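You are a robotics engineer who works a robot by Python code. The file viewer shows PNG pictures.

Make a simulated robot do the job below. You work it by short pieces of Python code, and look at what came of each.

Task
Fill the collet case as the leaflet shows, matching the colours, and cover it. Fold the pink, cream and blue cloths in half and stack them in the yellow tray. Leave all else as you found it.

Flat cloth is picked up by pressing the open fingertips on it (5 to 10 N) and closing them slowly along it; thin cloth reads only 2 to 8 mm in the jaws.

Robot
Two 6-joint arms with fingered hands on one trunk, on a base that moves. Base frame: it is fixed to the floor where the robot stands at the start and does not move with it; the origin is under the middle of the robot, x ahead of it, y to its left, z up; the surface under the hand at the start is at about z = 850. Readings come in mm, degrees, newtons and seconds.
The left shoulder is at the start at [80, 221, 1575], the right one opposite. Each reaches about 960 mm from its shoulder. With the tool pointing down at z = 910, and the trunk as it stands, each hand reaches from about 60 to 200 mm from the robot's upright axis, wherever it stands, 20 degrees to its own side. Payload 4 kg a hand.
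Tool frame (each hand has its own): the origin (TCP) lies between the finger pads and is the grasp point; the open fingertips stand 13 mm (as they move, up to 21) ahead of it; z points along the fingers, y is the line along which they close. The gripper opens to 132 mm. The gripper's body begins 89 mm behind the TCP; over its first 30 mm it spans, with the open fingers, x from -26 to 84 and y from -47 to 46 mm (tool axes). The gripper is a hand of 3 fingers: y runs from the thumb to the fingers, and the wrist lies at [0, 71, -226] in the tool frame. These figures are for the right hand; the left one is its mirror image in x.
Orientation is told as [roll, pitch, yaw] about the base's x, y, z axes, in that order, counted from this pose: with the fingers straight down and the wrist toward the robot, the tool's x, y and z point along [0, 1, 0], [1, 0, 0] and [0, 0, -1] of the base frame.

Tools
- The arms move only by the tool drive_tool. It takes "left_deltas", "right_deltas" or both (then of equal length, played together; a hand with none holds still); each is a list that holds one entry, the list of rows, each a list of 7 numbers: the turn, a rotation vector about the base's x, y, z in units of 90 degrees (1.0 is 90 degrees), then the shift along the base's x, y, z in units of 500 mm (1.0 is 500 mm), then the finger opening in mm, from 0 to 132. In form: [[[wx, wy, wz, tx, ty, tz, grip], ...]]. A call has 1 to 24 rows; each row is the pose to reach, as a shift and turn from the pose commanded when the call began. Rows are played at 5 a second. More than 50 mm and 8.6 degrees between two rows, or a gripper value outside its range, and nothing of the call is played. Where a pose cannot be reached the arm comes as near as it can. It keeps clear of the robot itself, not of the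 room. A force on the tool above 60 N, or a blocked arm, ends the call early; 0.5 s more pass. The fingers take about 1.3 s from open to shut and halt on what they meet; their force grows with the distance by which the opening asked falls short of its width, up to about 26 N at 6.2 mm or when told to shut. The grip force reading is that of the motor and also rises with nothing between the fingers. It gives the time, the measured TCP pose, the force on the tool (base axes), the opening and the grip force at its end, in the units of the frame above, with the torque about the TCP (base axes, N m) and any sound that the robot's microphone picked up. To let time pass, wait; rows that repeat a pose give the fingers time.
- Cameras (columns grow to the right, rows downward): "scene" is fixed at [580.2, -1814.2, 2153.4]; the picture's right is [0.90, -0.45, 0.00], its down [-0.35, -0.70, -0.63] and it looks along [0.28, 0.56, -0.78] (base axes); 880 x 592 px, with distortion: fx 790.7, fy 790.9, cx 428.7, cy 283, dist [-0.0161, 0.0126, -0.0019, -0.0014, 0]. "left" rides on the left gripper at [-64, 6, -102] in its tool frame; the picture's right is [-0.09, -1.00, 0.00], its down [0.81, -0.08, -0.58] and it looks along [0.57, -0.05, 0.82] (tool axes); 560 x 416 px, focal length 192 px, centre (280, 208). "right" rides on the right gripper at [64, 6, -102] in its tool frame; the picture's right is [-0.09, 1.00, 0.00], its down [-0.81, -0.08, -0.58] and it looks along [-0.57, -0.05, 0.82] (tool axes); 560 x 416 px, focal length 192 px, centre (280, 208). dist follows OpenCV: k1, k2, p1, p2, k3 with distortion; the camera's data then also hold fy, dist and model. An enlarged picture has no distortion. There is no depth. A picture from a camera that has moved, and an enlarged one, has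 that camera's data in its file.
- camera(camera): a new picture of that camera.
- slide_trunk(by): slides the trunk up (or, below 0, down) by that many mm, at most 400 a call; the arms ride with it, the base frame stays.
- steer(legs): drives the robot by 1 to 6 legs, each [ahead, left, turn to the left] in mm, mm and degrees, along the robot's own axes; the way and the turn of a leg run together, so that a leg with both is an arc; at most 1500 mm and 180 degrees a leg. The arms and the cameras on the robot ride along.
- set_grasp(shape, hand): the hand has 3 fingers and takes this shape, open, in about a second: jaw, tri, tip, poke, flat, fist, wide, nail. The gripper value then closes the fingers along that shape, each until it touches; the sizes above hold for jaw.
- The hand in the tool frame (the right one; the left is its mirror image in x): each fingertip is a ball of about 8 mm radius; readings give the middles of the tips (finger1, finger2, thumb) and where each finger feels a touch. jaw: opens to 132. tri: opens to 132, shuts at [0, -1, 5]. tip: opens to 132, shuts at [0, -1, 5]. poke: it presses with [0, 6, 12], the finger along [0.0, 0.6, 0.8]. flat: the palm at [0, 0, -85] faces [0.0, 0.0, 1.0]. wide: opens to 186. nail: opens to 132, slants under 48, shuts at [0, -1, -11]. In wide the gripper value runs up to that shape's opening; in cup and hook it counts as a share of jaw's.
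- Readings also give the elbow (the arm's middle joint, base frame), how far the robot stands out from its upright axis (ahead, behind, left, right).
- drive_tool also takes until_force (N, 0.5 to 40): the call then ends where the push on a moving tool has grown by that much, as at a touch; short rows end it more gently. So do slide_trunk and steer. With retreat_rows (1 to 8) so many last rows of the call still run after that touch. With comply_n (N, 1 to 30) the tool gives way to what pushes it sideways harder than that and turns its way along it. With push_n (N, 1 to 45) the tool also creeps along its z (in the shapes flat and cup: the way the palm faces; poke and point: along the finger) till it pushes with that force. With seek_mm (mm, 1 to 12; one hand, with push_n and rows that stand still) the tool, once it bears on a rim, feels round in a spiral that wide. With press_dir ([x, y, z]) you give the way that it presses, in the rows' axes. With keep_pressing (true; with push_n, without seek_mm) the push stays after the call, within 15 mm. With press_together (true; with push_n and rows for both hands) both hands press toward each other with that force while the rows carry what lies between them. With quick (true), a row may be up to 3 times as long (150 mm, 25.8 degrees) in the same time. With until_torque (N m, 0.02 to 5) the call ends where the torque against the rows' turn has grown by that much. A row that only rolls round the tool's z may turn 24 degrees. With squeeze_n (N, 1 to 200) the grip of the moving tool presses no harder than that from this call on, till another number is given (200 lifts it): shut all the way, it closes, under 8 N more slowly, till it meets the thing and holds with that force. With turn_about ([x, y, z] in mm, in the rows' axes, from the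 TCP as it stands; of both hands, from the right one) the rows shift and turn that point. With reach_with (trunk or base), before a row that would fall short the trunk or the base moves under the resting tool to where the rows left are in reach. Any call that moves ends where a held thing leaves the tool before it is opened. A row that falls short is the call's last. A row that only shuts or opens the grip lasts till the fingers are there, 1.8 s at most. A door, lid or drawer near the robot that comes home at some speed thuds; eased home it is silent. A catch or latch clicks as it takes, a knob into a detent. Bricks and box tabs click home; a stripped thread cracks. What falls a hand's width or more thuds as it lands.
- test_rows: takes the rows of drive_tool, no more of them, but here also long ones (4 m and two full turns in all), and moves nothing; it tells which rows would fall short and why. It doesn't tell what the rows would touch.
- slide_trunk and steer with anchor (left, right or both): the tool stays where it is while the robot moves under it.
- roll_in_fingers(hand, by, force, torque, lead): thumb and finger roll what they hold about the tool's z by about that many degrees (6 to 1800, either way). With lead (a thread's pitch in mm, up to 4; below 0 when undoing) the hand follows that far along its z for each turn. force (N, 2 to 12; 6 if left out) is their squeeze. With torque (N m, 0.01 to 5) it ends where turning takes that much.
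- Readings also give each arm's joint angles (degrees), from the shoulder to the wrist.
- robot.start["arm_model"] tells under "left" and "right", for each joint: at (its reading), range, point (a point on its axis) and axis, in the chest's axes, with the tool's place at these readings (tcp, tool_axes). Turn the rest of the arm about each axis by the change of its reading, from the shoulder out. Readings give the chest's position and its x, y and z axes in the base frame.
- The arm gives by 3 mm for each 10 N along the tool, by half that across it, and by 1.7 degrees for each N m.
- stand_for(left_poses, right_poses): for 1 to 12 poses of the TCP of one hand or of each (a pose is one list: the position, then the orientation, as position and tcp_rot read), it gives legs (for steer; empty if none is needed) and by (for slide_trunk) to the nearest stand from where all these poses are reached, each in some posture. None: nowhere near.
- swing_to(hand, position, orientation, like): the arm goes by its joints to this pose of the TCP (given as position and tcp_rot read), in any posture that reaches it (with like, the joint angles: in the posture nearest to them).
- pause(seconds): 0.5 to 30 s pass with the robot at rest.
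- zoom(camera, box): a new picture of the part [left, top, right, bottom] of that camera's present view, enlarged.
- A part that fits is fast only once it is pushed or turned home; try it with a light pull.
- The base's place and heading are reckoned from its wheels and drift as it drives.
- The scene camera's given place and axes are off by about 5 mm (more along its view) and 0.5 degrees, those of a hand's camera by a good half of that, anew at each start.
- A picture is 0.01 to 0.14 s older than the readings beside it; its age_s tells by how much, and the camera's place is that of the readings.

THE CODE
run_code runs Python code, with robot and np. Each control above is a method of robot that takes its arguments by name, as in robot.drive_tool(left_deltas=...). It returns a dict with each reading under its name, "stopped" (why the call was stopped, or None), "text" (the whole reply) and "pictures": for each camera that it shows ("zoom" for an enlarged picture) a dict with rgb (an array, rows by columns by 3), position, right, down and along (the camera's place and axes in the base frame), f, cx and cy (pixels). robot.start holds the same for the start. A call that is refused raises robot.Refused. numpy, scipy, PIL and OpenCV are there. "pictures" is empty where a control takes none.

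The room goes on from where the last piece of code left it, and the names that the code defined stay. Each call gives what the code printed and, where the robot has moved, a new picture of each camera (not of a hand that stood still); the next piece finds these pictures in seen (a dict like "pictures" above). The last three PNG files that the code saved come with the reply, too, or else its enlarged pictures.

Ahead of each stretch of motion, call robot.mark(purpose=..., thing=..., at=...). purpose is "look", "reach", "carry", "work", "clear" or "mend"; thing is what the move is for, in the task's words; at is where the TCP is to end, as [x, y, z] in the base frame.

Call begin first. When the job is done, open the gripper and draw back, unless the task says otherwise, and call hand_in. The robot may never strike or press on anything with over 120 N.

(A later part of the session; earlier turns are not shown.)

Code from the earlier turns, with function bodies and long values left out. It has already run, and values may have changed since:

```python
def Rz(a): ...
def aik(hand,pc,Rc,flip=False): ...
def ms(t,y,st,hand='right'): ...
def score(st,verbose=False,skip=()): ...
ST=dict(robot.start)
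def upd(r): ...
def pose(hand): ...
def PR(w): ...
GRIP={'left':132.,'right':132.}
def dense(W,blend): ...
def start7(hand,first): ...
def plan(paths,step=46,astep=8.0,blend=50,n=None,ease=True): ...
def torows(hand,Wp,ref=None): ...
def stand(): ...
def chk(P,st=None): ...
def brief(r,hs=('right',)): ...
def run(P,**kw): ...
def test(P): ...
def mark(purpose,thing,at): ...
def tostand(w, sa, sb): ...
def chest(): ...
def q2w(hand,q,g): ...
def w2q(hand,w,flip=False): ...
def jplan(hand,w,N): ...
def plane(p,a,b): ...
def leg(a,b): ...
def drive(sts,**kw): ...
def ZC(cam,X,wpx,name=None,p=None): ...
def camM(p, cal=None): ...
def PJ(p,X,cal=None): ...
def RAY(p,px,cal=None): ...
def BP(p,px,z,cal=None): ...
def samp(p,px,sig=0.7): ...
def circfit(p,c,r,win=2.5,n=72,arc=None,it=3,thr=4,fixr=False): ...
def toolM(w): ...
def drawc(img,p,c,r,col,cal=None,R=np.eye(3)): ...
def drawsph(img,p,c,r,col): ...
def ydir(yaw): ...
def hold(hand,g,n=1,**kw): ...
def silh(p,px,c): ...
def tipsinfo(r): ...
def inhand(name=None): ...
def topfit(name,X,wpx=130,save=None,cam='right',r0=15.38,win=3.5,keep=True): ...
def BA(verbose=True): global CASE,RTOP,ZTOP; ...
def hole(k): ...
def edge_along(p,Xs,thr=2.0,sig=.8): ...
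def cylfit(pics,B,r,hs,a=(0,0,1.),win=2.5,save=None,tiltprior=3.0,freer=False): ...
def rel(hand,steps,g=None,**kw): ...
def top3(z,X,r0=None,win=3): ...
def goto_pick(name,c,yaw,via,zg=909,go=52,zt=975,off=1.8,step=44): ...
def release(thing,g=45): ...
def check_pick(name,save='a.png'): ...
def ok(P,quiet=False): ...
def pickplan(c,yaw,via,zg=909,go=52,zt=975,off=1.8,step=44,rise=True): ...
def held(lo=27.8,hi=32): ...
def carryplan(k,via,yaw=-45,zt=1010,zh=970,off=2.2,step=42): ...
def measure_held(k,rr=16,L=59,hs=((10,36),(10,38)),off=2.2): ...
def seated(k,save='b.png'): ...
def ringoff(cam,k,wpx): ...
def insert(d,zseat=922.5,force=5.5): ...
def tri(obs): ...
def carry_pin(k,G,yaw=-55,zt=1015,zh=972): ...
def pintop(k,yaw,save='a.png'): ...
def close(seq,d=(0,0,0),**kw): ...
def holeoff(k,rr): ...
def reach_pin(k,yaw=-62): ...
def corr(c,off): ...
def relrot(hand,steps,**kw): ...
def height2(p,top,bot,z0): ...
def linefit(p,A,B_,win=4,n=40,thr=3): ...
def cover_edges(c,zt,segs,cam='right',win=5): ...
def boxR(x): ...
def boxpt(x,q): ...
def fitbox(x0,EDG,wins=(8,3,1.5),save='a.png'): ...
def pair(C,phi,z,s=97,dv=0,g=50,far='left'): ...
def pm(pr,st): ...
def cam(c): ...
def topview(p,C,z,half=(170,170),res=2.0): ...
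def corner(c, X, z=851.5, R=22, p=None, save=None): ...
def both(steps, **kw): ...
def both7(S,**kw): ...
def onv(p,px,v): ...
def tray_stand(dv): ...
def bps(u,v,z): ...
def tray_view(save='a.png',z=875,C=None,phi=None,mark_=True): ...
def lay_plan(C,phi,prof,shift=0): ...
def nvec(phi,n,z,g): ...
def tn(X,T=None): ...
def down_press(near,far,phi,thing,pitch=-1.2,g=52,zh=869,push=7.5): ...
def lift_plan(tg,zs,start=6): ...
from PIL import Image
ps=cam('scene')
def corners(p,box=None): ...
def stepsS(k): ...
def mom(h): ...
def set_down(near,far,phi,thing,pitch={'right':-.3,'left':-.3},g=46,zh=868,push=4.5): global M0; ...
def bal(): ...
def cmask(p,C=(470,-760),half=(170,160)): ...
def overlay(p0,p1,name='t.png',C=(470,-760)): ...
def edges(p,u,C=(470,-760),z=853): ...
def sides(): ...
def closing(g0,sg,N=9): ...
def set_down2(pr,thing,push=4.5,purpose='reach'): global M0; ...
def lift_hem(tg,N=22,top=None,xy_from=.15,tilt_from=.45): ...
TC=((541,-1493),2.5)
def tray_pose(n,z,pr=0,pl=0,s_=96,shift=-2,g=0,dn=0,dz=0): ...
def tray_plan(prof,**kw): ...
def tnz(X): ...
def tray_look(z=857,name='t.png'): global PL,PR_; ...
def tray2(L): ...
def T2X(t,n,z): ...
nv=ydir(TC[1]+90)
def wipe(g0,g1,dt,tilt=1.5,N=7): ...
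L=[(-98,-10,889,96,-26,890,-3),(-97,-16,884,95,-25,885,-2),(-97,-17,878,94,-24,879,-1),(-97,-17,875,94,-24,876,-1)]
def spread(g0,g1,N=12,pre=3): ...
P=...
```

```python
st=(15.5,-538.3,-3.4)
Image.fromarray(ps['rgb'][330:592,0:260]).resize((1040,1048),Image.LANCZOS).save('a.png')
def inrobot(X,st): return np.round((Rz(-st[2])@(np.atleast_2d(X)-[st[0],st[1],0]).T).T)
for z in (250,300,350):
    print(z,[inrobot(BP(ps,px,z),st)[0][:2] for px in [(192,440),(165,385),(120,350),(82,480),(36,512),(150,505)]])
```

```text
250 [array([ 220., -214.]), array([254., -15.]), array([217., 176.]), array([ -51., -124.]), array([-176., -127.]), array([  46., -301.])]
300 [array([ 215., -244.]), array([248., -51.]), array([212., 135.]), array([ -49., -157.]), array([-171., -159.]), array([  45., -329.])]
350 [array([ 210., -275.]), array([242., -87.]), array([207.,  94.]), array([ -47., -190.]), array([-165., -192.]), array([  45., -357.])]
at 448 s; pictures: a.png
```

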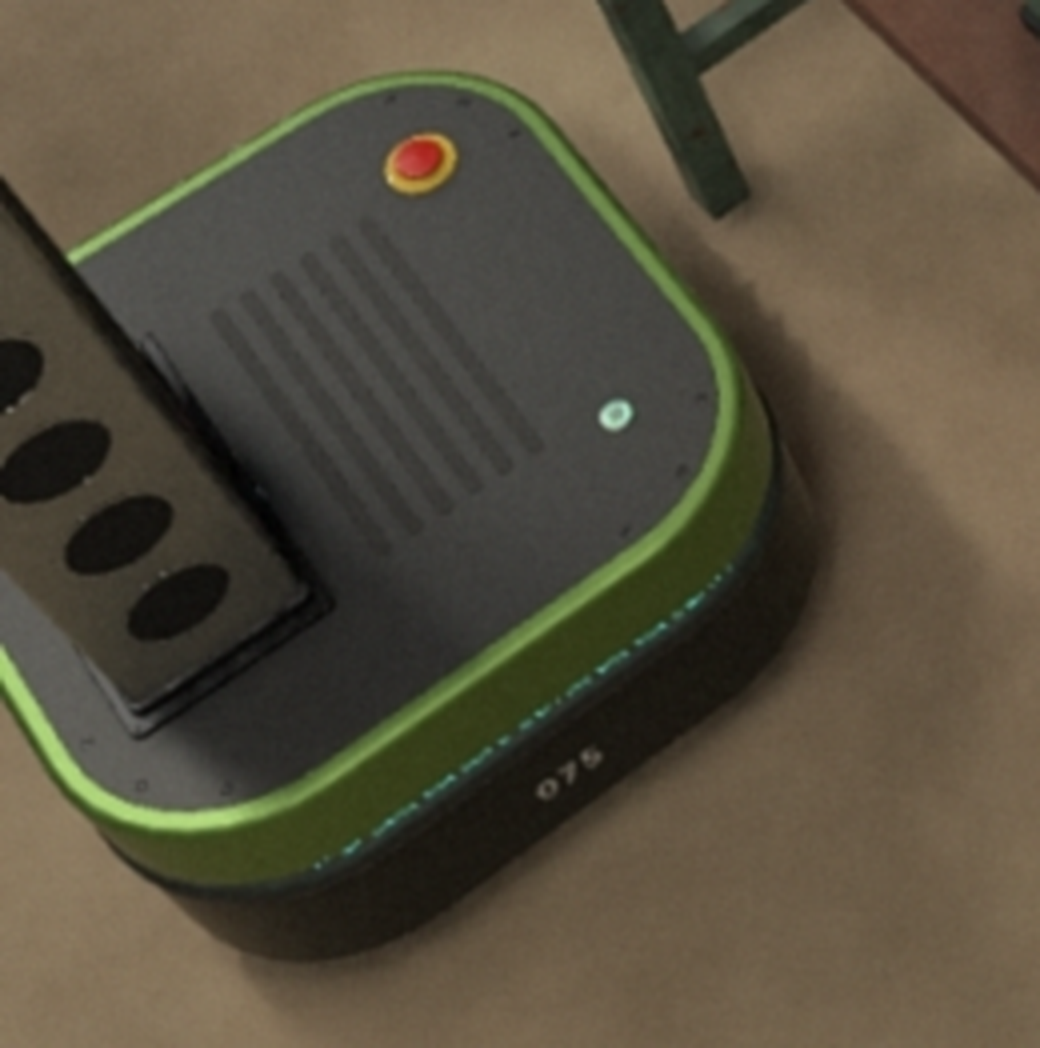

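```python
mark('reach','blue cloth',(636,-772,1018))
r=drive([(84,-790,-1),(266,-742,-1)])
pl=cam('left'); pr=cam('right'); s=ZC('scene',(762,-545,853),190,'s.png')
a,_,_=topview(pr,(762,-590),853,half=(170,200),res=1.5); b,_,_=topview(pl,(762,-590),853,half=(170,200),res=1.5); c,_,_=topview(s,(762,-590),853,half=(170,200),res=1.5)
Image.fromarray(np.hstack([a,b,c])).save('t.png')
```

```text
legs [[ 23.52 684.84  -4.6 ]
 [181.13  51.17   0.  ]] stand [ 274.78 -731.93   -1.1  1546.4 ]
t=454.5 stopped=None | right [ 633.27 -766.75 1017.9     0.      0.7   -91.5 ] F=[-0.06  0.76 -0.5 ] M=[-0.11 -0.01  0.02] w=33.9 gf=0.1 | left [ 823.79 -778.3  1021.1    -0.2    -1.1    86.4 ] F=[2.16 1.37 1.  ] M=[-0.19  0.41  0.03] w=33.6 gf=0.1
at 455 s; pictures: scene, right, left, s.png, t.png
```

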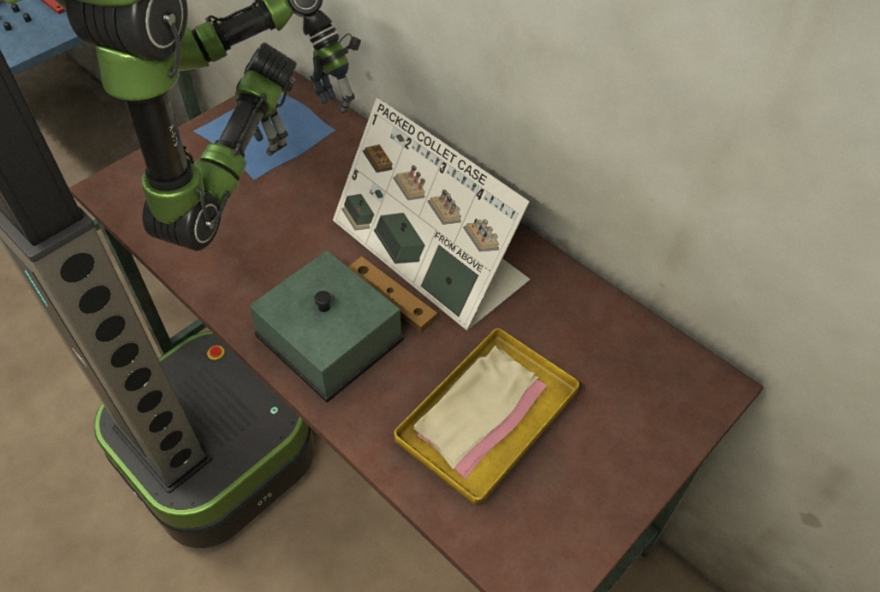

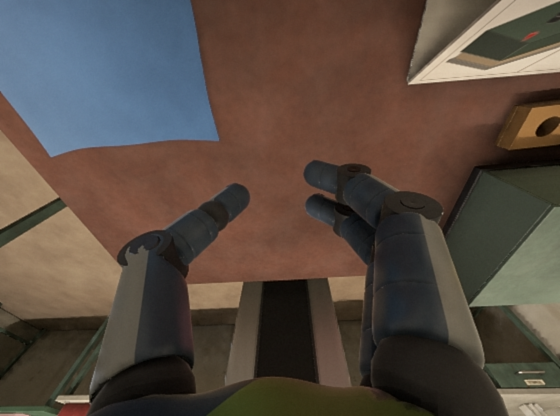

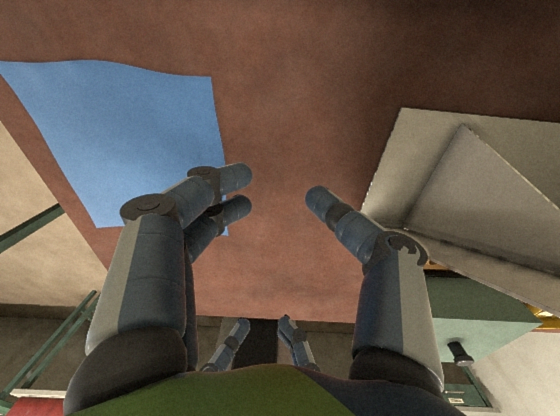

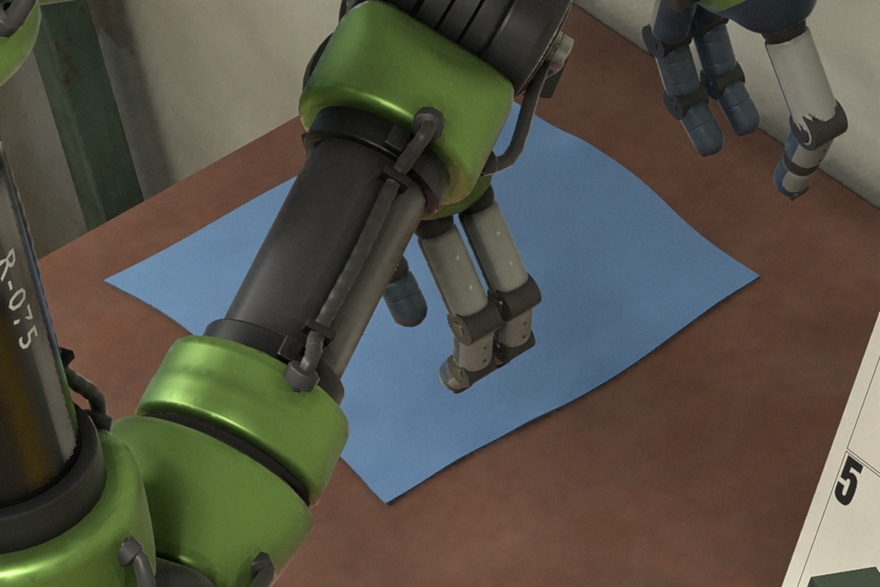

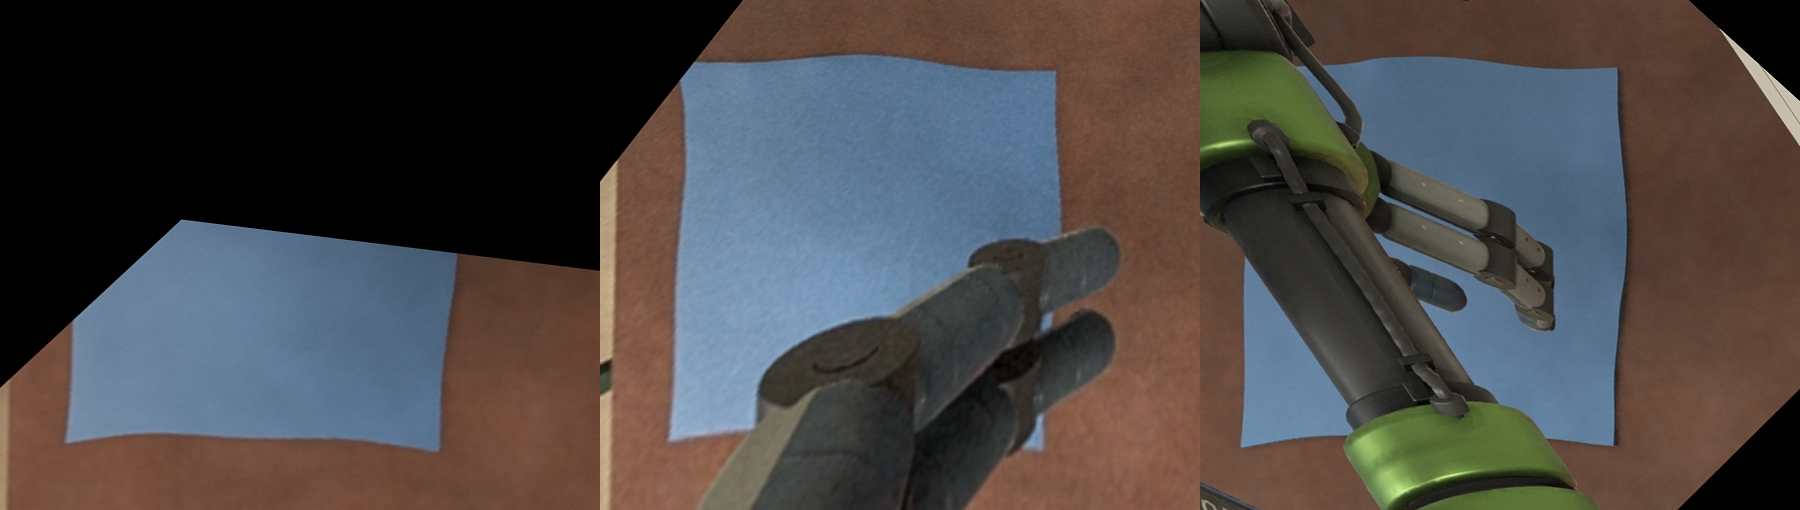

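```python
set_down2({'right':np.array([661,-649,868,0,-.8,-92.5,34]),'left':np.array([858.5,-658.5,868,-1.0,-.6,87.5,34])},'blue cloth',5.2)
z1=ZC('left',(858,-660,860),220,'l.png'); z2=ZC('right',(661,-650,860),220,'r.png')
s=ZC('scene',(762,-600,853),190,'s.png')
```

```text
right 10 rows; min joint margin 27.9, min reach margin 125.1 end q [-38.78   2.17   0.    80.74  34.05 -60.08 118.92]
left 10 rows; min joint margin 27.9, min reach margin 43.1 end q [ -7.89  23.18   0.    51.98  40.86 -73.88  84.83]
t=457.8 stopped=None | right [ 661.54 -648.72  867.7    -0.1    -0.8   -92.4 ] F=[-0.4  1.3  0.2] M=[-0.2  -0.07 -0.01] w=34.0 gf=0.0 | left [ 859.92 -658.65  867.5    -0.8    -0.6    87.4 ] F=[1.4  1.31 0.8 ] M=[-0.2   0.31  0.05] w=33.6 gf=0.0
t=459.4 stopped=None | right [ 660.94 -648.3   864.8     0.     -0.7   -92.4 ] F=[-1.83  0.52  7.1 ] M=[-0.19 -0.08  0.01] w=34.0 gf=0.0 | left [ 857.6  -658.91  865.2    -0.9    -0.6    87.4 ] F=[0.9 1.7 5.8] M=[-0.12  0.39  0.01] w=33.9 gf=0.0
right [[13.1, 24.8, 5.3], [-12.1, 24.6, 5.1], [-0.6, -25.4, 4.6]] [None, None, [-0.1, -28.1, 15.0]] [-1.22, 0.11, 4.94]
left [[-11.8, 24.6, 4.7], [12.4, 25.4, 4.7], [-1.5, -26.0, 4.3]] [None, None, [4.0, -28.5, 15.0]] [1.27, 1.49, 3.24]
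right press 6.9 N, acts at +2 mm (left of TCP) Fv 0.5
left press 5.0 N, acts at +16 mm (left of TCP) Fv 1.7
at 459 s; pictures: scene, right, left, l.png, r.png, s.png
```

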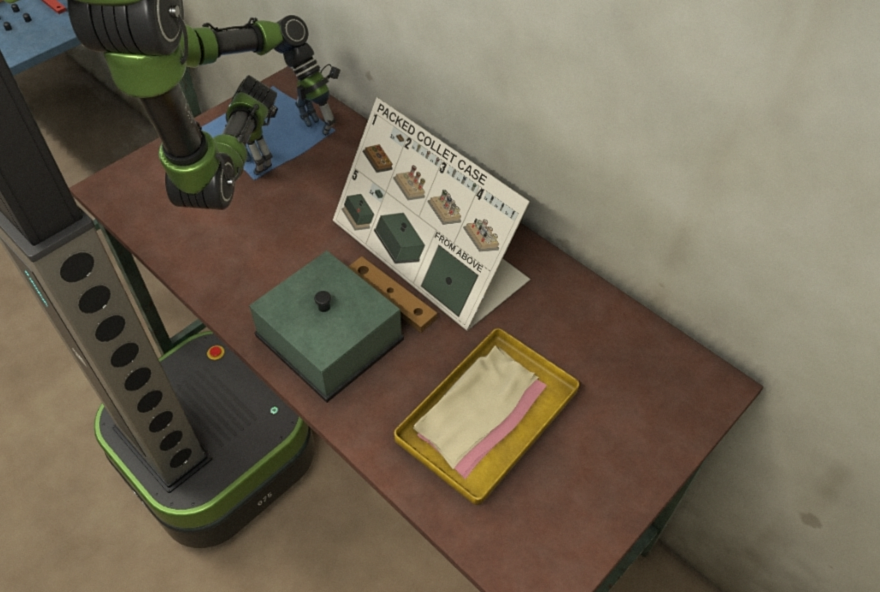

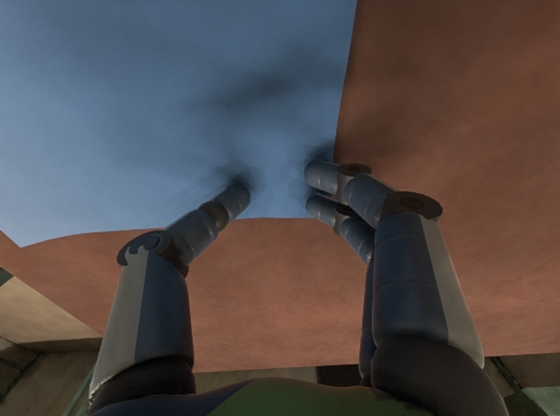

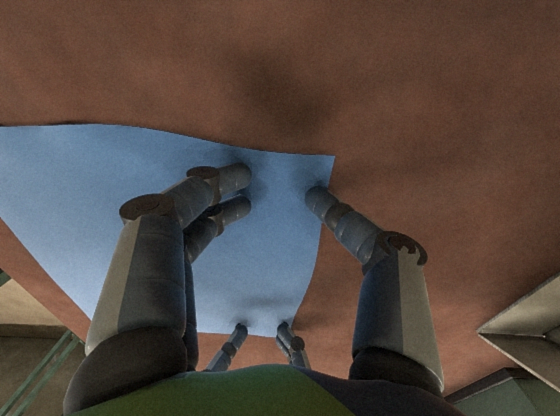

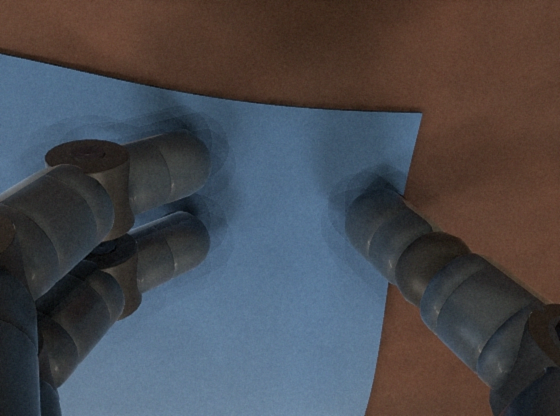

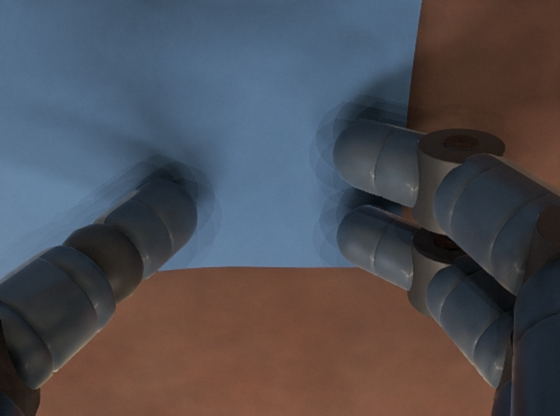

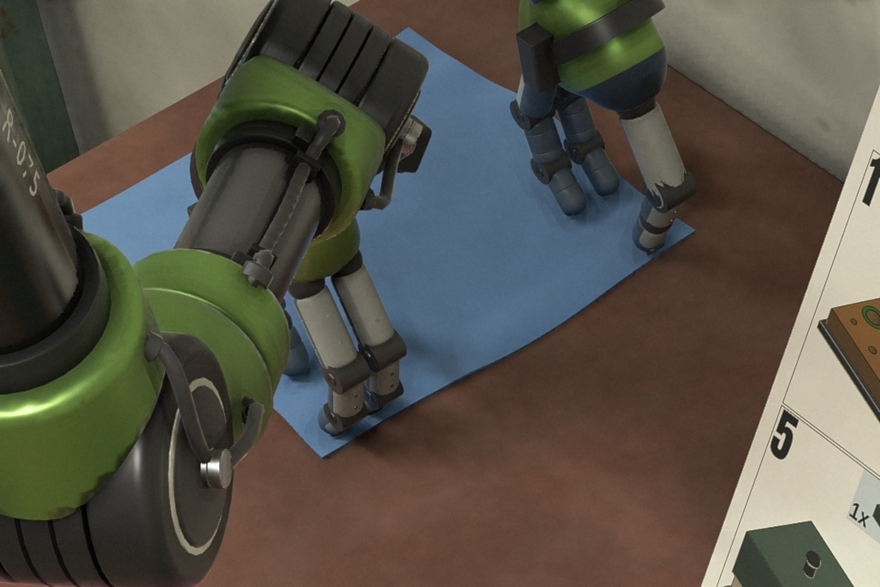

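```python
gs=[31,27,23,19,15,11,7,3,0,0]
nb=ydir(-2.6+90)
S={'right':[(*(-nb[:2]*(34-g)/2*.9),0,-.5*(34-g)/34,0,0,g) for g in gs],'left':[(*(-nb[:2]*(34-g)/2*.9),0,.1*(34-g)/34,0,0,g) for g in gs]}
mark('reach','blue cloth',pose('right')[:3]+[0,-15,0])
r=both7(S,push_n=5.2,squeeze_n=8.5)
z1=ZC('left',(858,-672,860),220,'l.png'); z2=ZC('right',(661,-662,860),220,'r.png')
s=ZC('scene',(762,-600,853),190,'s.png')
```

```text
t=462.1 stopped=None | right [ 660.81 -662.22  862.1    -0.1    -1.3   -92.5 ] F=[-0.13  3.32  5.3 ] M=[-0.11 -0.04  0.01] w=13.3 gf=8.1 | left [ 857.34 -672.88  863.7    -1.     -0.8    87.5 ] F=[1.65 3.87 6.1 ] M=[-0.02  0.35  0.07] w=9.0 gf=8.9
right [[12.0, 8.9, 2.7], [-11.5, 9.2, 3.3], [-0.2, -10.9, 2.1]] [None, None, [1.5, -9.9, 11.8]] None
left [[-11.8, 11.6, 3.9], [12.3, 7.5, 3.5], [-0.1, -5.9, 1.2]] None None
at 462 s; pictures: scene, right, left, l.png, r.png, s.png
```

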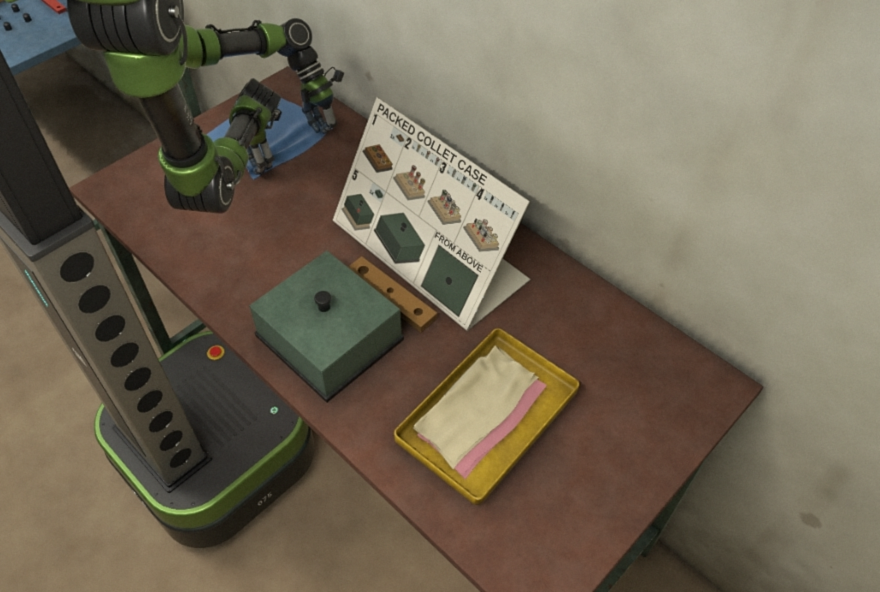

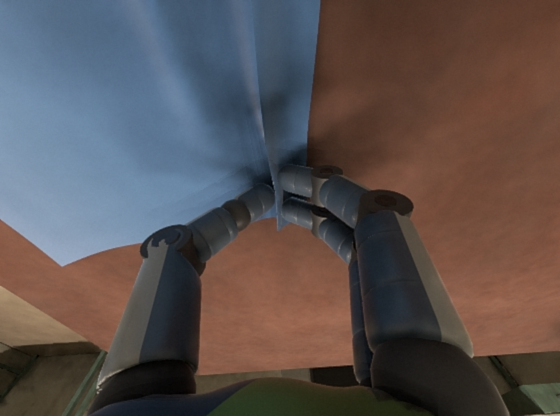

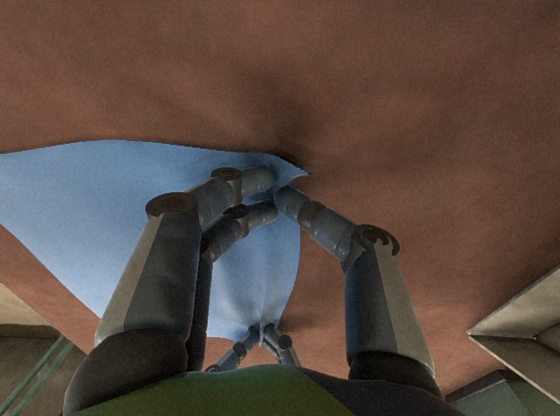

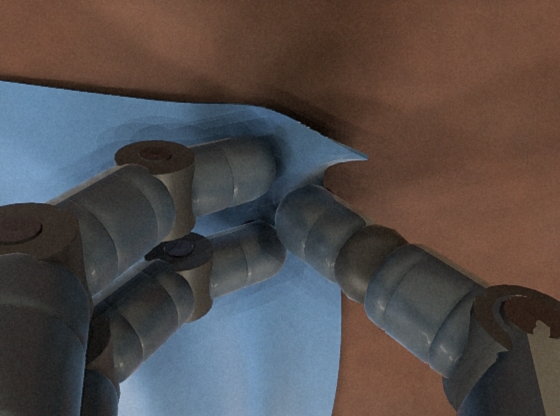

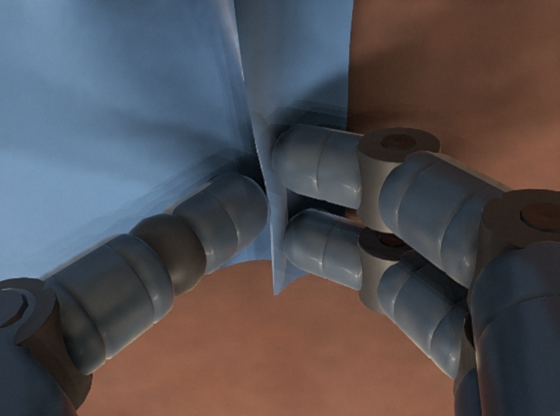

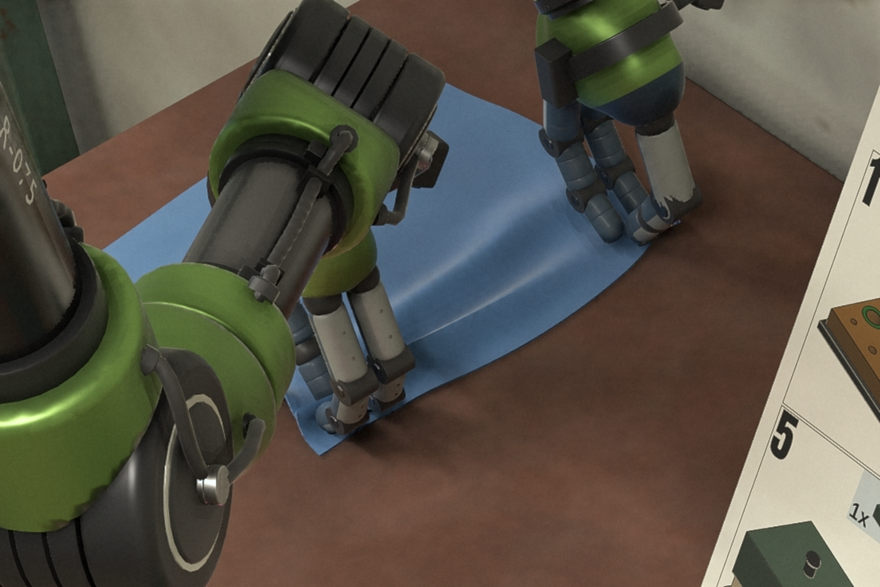

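```python
z1=ZC('left',(862,-674,862),95,'l.png'); s=ZC('scene',(862,-660,862),50,'s.png')
print(BP(z1,(280,208),860))
pl=cam('left'); b,_,_=topview(pl,(800,-640),853,half=(110,110),res=3); Image.fromarray(b).save('t.png')
```

```text
[[ 862.7 -675.   860. ]]
at 462 s; pictures: l.png, s.png, t.png
```

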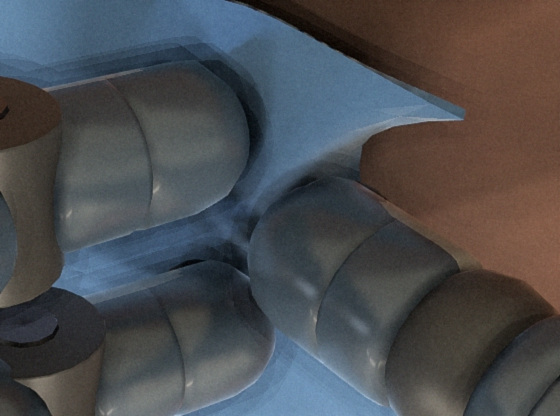

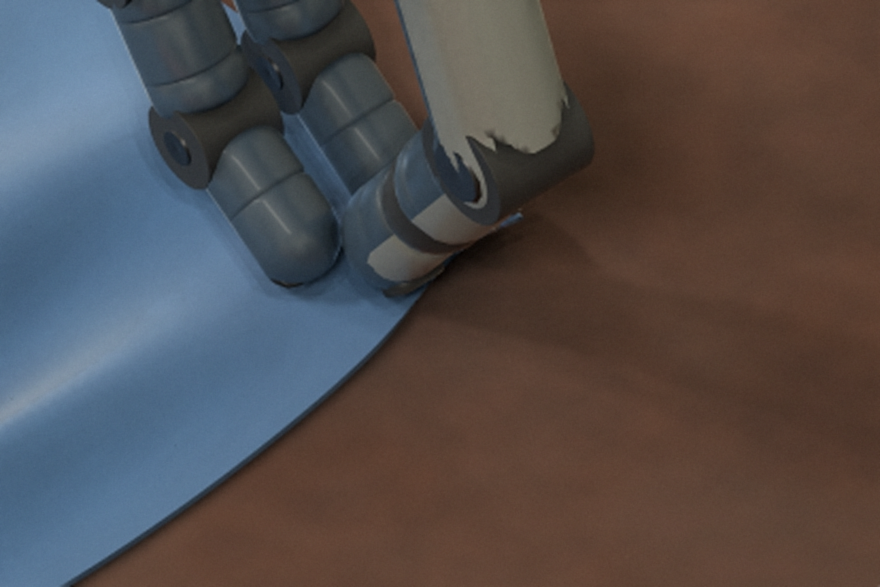

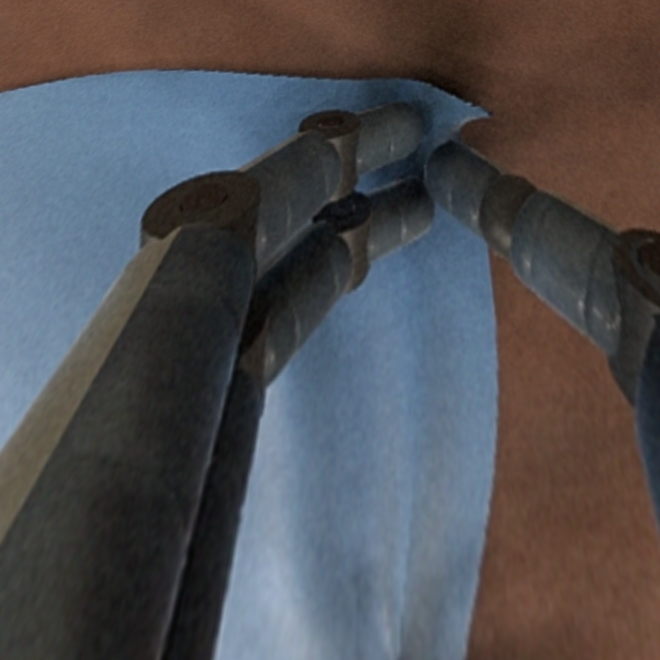

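```python
r=both([(0,0,0,0)]*2,push_n=2.5,squeeze_n=18)
mark('carry','blue cloth',(645,-745,1222))
r=both({'right':[(0,0,3,0),(0,1,9,0),(0,2,18,0),(0,3,30,0)],'left':[(0,0,3,0),(0,1,9,0),(0,2,18,0),(0,3,30,0)]})
z1=ZC('left',(862,-670,885),150,'l.png'); s=ZC('scene',(770,-640,875),130,'s.png')
```

```text
t=463.1 stopped=None | right [ 661.04 -663.67  862.5    -0.2    -1.4   -92.5 ] F=[-0.14  2.06  4.1 ] M=[-0.22 -0.01 -0.02] w=10.4 gf=18.1 | left [ 857.11 -673.86  864.     -0.9    -0.7    87.4 ] F=[1.51 1.91 3.8 ] M=[-0.07  0.42  0.04] w=5.6 gf=18.2
right [[11.3, 7.3, 2.8], [-12.1, 7.3, 3.7], [-1.0, -8.2, 1.1]] None [-1.04, 1.72, 4.03]
left [[-11.9, 8.9, 4.2], [12.0, 3.3, 2.0], [-0.4, -2.8, 0.5]] None [0.6, 2.89, 4.0]
t=464.6 stopped=None | right [ 660.12 -661.45  890.8    -0.2    -1.5   -92.5 ] F=[ 0.32  0.63 -0.9 ] M=[-0.07 -0.05 -0.02] w=7.0 gf=18.1 | left [ 856.86 -670.6   893.7    -0.8    -0.6    87.4 ] F=[1.94 1.02 0.5 ] M=[-0.15  0.48  0.  ] w=2.9 gf=17.5
right [[12.3, 8.1, 3.6], [-12.1, 7.3, 3.7], [-0.1, -7.6, 2.0]] None None
left [[-12.2, 3.6, 3.1], [11.7, 2.6, 2.5], [0.5, -2.6, 0.3]] None None
at 465 s; pictures: scene, right, left, l.png, s.png
```

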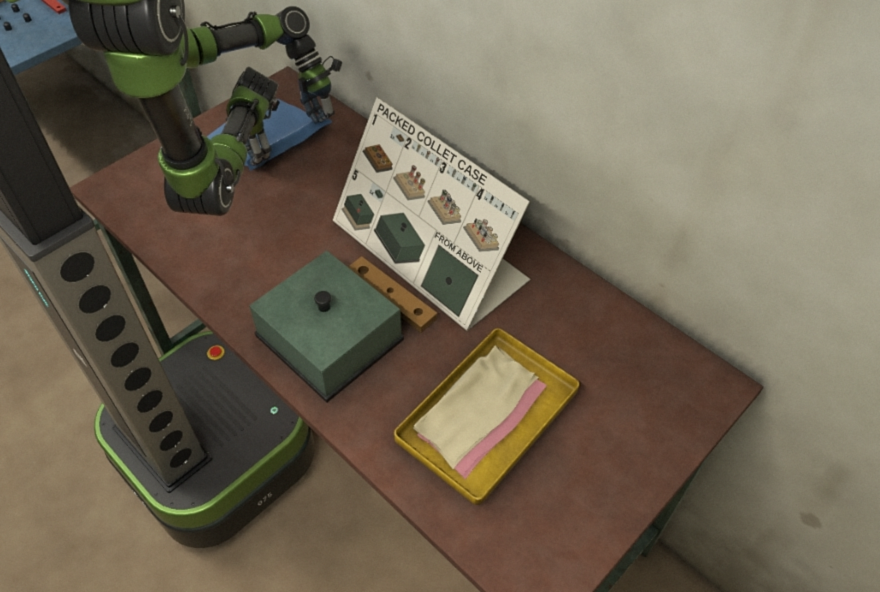

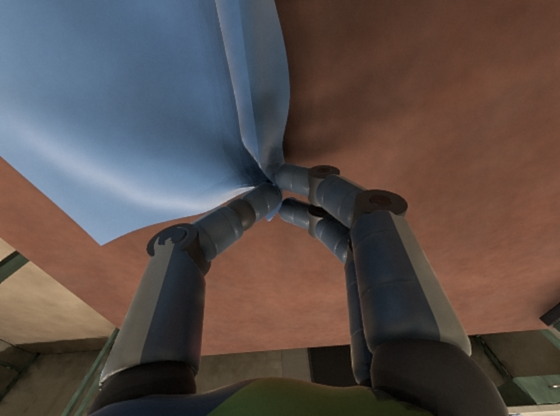

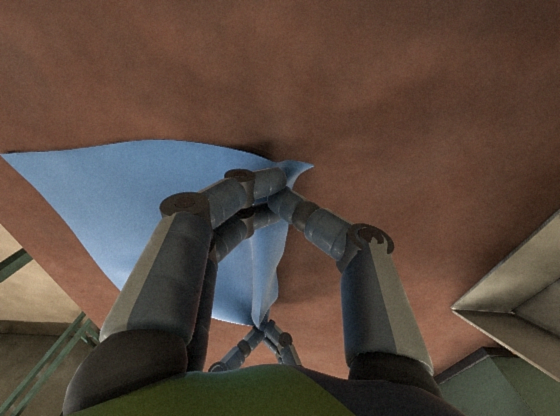

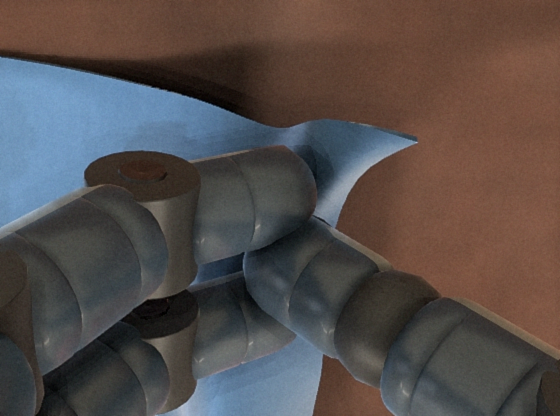

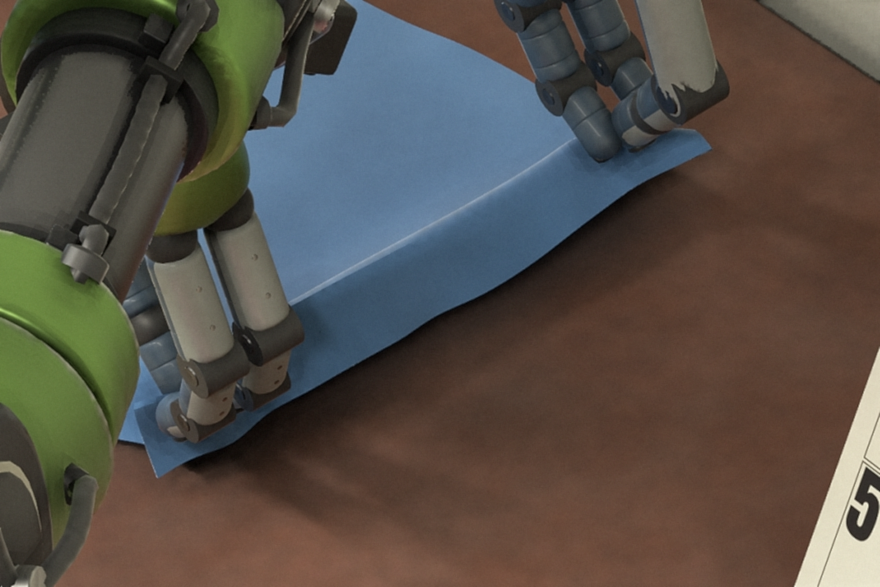

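```python
tg=pair((737,-743),-1.1,1224,s=97.5,g=0)
tg['right'][3:6]=[0,20,-88.6]; tg['left'][3:6]=[0,10,89.4]
P=lift_hem(tg,N=20,xy_from=.3); chk(P)
if ok(P):
    mark('carry','blue cloth',P['right'][-1]); r=run(P)
    s=ZC('scene',(740,-735,1100),170,'s.png'); z1=ZC('left',(810,-745,1100),260,'l.png')
```

```text
left 20 rows; min joint margin 8.3, min reach margin 61.7 end q [ -13.61   28.28    0.    103.16   50.84 -106.72  130.81]
right 20 rows; min joint margin 9.0, min reach margin 149.9 end q [ -14.18    1.96    0.    137.99   61.86 -105.66  139.32]
t=469.0 stopped=None | left [ 835.06 -745.27 1223.7     0.1     9.8    89.6 ] F=[1.87 0.84 0.5 ] M=[-0.11  0.42 -0.05] w=2.9 gf=17.7 | right [ 640.39 -741.17 1224.6     0.2    20.3   -88.8 ] F=[ 0.86  0.97 -2.1 ] M=[0.01 0.09 0.05] w=6.6 gf=17.8
at 470 s; pictures: scene, right, left, s.png, l.png
```

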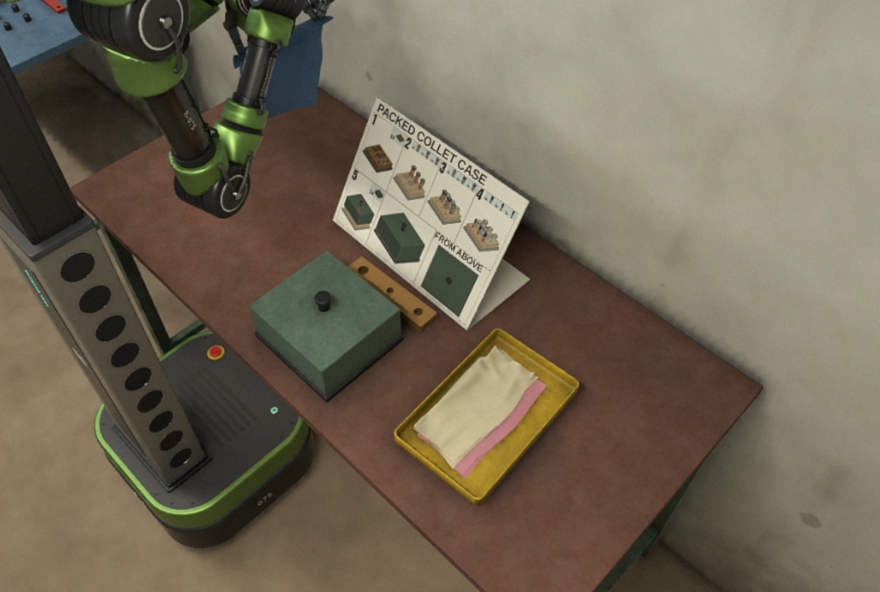

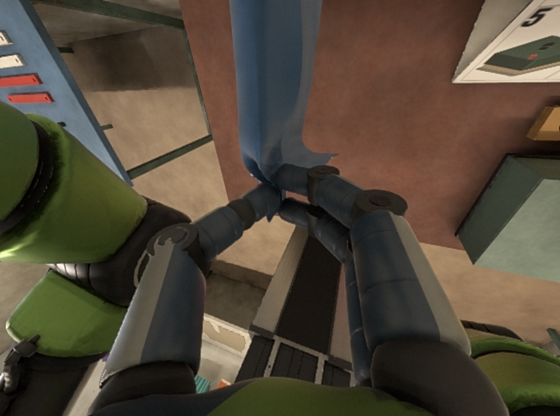

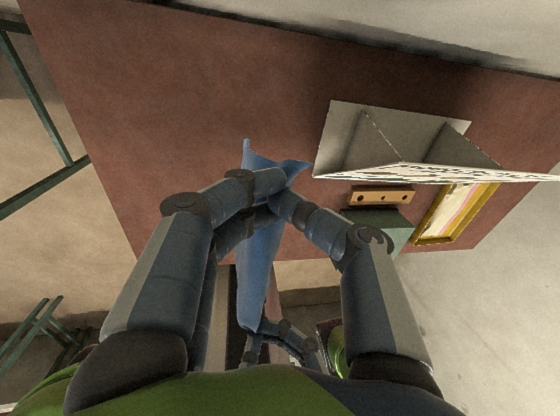

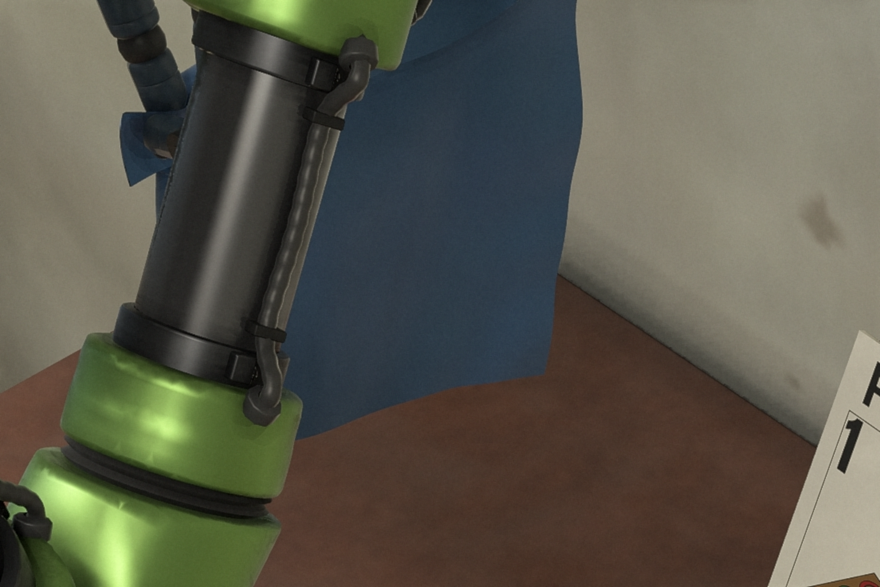

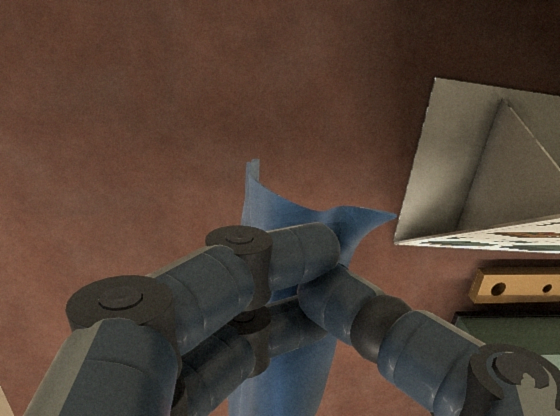

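```python
o1,d1=RAY(s,(546,374)); o2,d2=RAY(z1,(258,159)); o1=o1+[-3,-19,0]; d1=d1[0]; d2=d2[0]
A=np.zeros((3,3)); b=np.zeros(3)
for o,d in ((o1,d1),(o2,d2)): M=np.eye(3)-np.outer(d,d); A+=M; b+=M@o
print('far lower corner',np.linalg.solve(A,b)); print([np.round(onv(s,px,-720)[0]) for px in [(546,374),(440,392),(300,438)]])
mark('carry','blue cloth',(445,-1470,1224))
r=drive([(110,-775,0),(76,-1477,3)])
tray_view('t.png',C=TC[0],phi=TC[1])
```

```text
far lower corner [ 806.44 -734.15  999.02]
[array([ 801., -720., 1007.]), array([ 745., -720., 1029.]), array([ 672., -720., 1047.])]
legs [[-164.36  -44.65    1.1 ]
 [ -52.37 -700.95    3.  ]] stand [   59.29 -1475.38     1.    1546.4 ]
t=474.7 stopped=None | right [  427.59 -1472.22  1224.3      0.2     20.4    -86.4 ] F=[ 0.58  0.75 -1.6 ] M=[-0.04  0.07  0.04] w=6.6 gf=17.6 | left [  622.34 -1468.1   1223.8      0.1      9.7     92.  ] F=[2.16 0.74 1.1 ] M=[-0.07  0.47 -0.06] w=2.9 gf=18.0
at 475 s; pictures: scene, right, left, t.png
```

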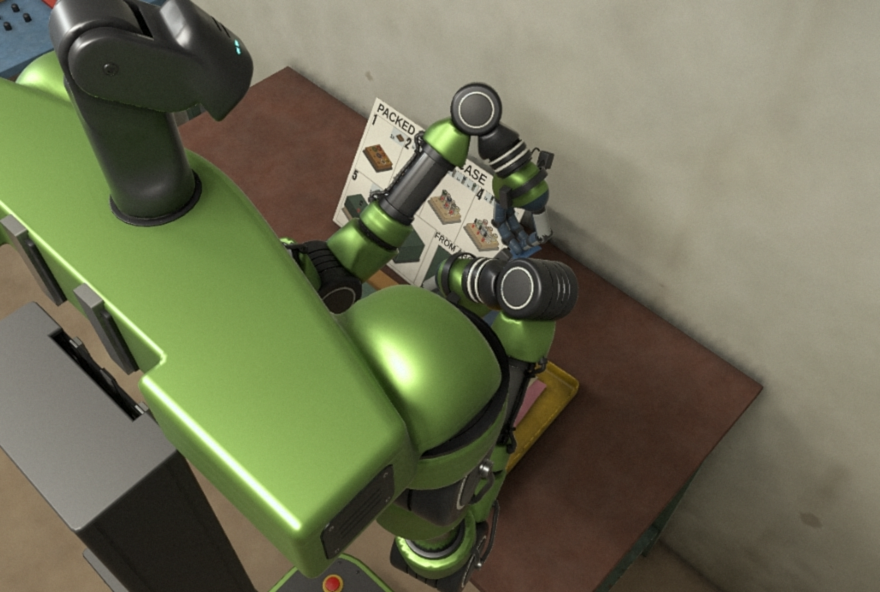

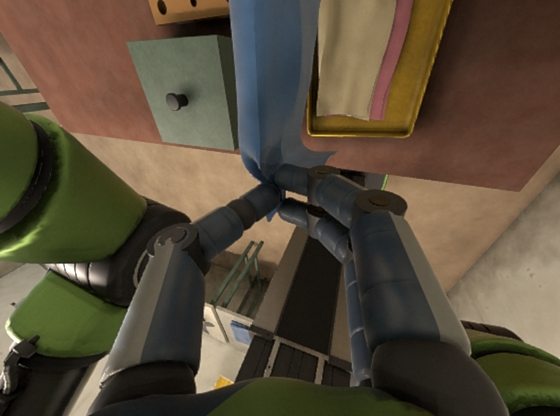

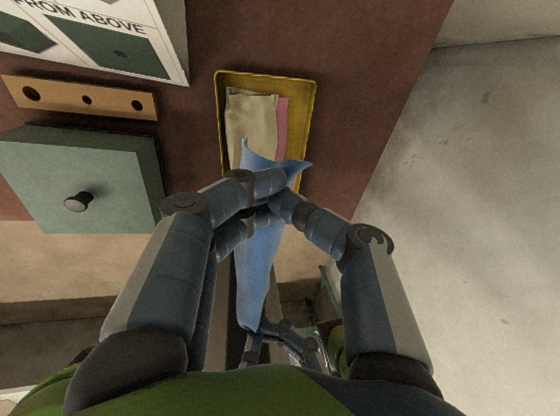

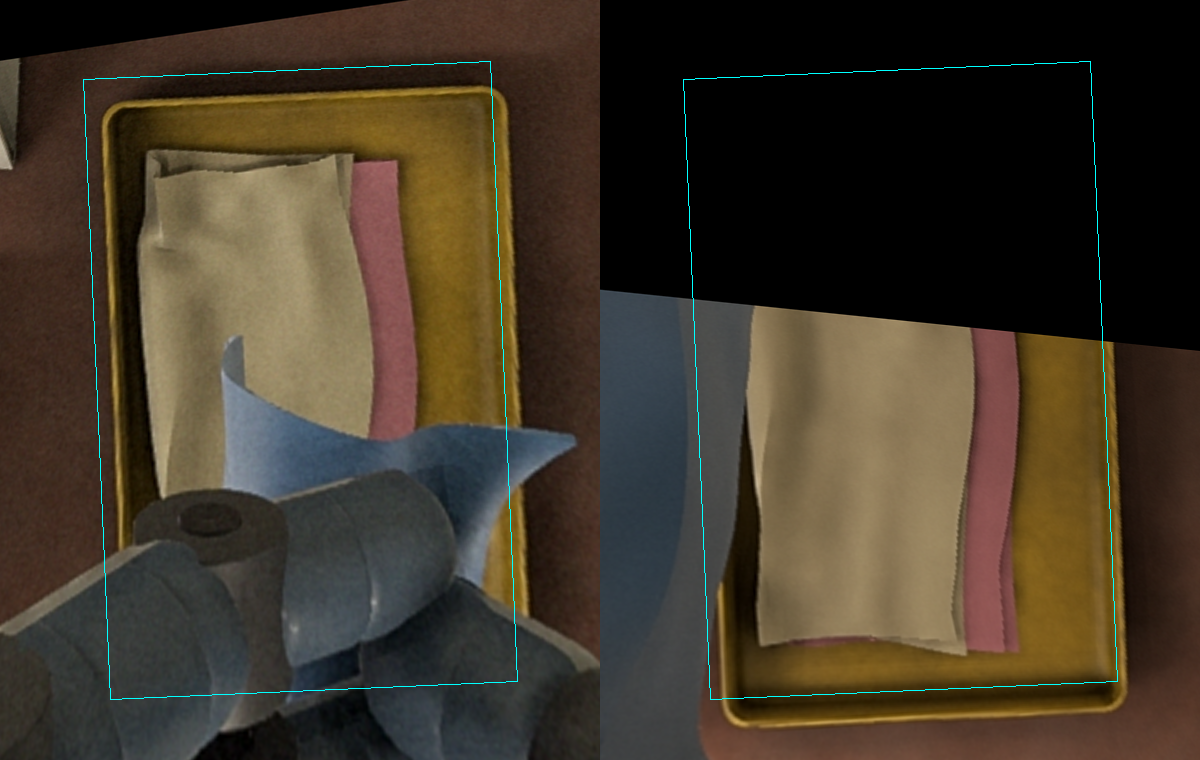

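```python
TC=((528,-1500),2.0)
print(tnz(pose('right')[:3]),tnz(pose('left')[:3]))
pr=cam('right'); pl=cam('left')
z2=ZC('right',pose('right')[:3]+[-20,-20,-190],200,'r.png'); z1=ZC('left',pose('left')[:3]+[-30,0,-220],160,'l.png')
for z in (1000,1015,1030,1045,1060): print(z,tnz(BP(pr,(335,153),z)),tnz(BP(pl,(247,138),z)))
```

```text
[[ -99.4   31.3 1224.3]] [[  95.4   28.6 1223.8]]
1000 [[-149.5   23.1 1000. ]] [[  70.5   42.  1000. ]]
1015 [[-144.1   21.7 1015. ]] [[  74.7   42.5 1015. ]]
1030 [[-138.8   20.3 1030. ]] [[  78.9   43.  1030. ]]
1045 [[-133.4   18.9 1045. ]] [[  83.2   43.5 1045. ]]
1060 [[-128.1   17.5 1060. ]] [[  87.4   44.  1060. ]]
at 478 s; pictures: r.png, l.png
```

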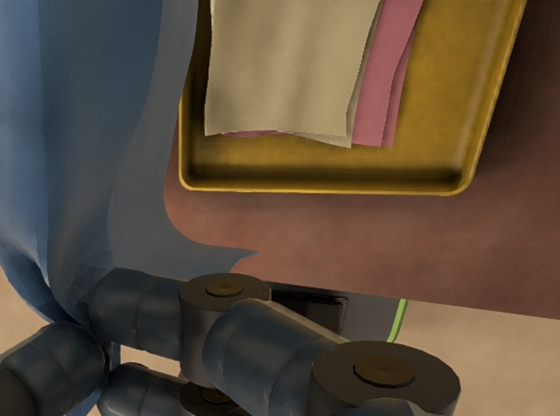

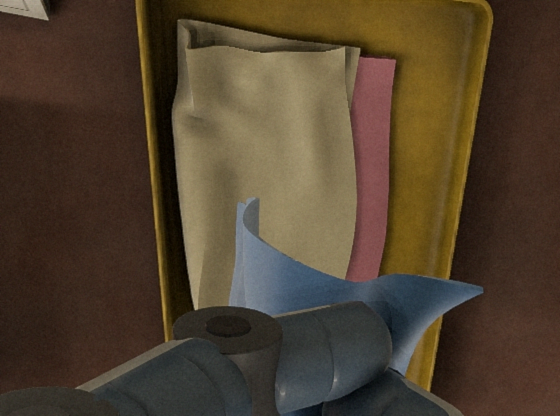

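```python
def tray3(n,z,dz=0,dn=0,pr=0,pl=0,shift=0,S=195.,rr=None,rl=None,yaw=None):
    C,phi=TC; t,nn=ydir(phi),ydir(phi+90); c=np.array([C[0],C[1],z])+nn*n+t*shift
    dt=np.sqrt(S*S-dz*dz-dn*dn); d=(t*dt+nn*dn+[0,0,dz])/2
    a=np.degrees(np.arcsin(dz/S)); y=np.degrees(np.arctan2(dn,dt)) if yaw is None else yaw
    return {'left':np.r_[c+d,-a if rl is None else rl,pl,phi+90+y,GRIP['left']],'right':np.r_[c-d,a if rr is None else rr,pr,phi-88+y,GRIP['right']]}
def stack(L): return {h:np.array([x[h] for x in L]) for h in ('left','right')}
prof=[(26,1219,3,20,9.5),(16,1206,9,20,8.5),(0,1188,16,20,7),(-20,1168,23,19,5),(-43,1148,29,18,3),(-67,1129,34,17,1.5),(-90,1113,37,16,0),(-109,1099,38,15,0),(-123,1087,38,14,0),(-131,1077,38,13,0),(-131,1069,38,12,0),(-126,1065,38,11,0),
      (-116,1062,38,10,0),(-103,1060,38,8,0),(-88,1058,38,7,0),(-72,1055,38,5,0),(-56,1053,38,4,0),(-41,1051,38,2,0),(-28,1049,38,1,0),(-20,1048,38,0,0)]
P=stack([tray3(n,z,dz,0,a,b,shift=2) for n,z,dz,a,b in prof]); chk(P)
if ok(P):
    mark('carry','blue cloth',P['right'][-1]); r=run(P)
    tray_look(858)
    s=ZC('scene',T2X(20,-60,860)+[30,24,0],130,'s.png')
```

```text
left 20 rows; min joint margin 9.5, min reach margin 127.9 end q [-24.8   17.95   0.    92.7   31.17 -83.12 115.71]
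right 20 rows; min joint margin 8.0, min reach margin 319.1 end q [-19.91 -15.88   0.   124.57  35.08 -85.99 107.6 ]
t=480.4 stopped=stopped in row 9 (left hand): the held thing left the tool; the commanded pose is now the measured one | left [  629.11 -1586.98  1128.2    -10.6      0.      91.9 ] F=[1.62 0.4  0.5 ] M=[-0.04  0.35  0.01] w=0.0 gf=14.3 | right [  437.72 -1593.31  1091.9     10.7     15.9    -86.2 ] F=[ 0.8   0.78 -0.7 ] M=[-0.08  0.09  0.02] w=6.7 gf=17.9
at 482 s; pictures: scene, right, left, t.png, s.png
```

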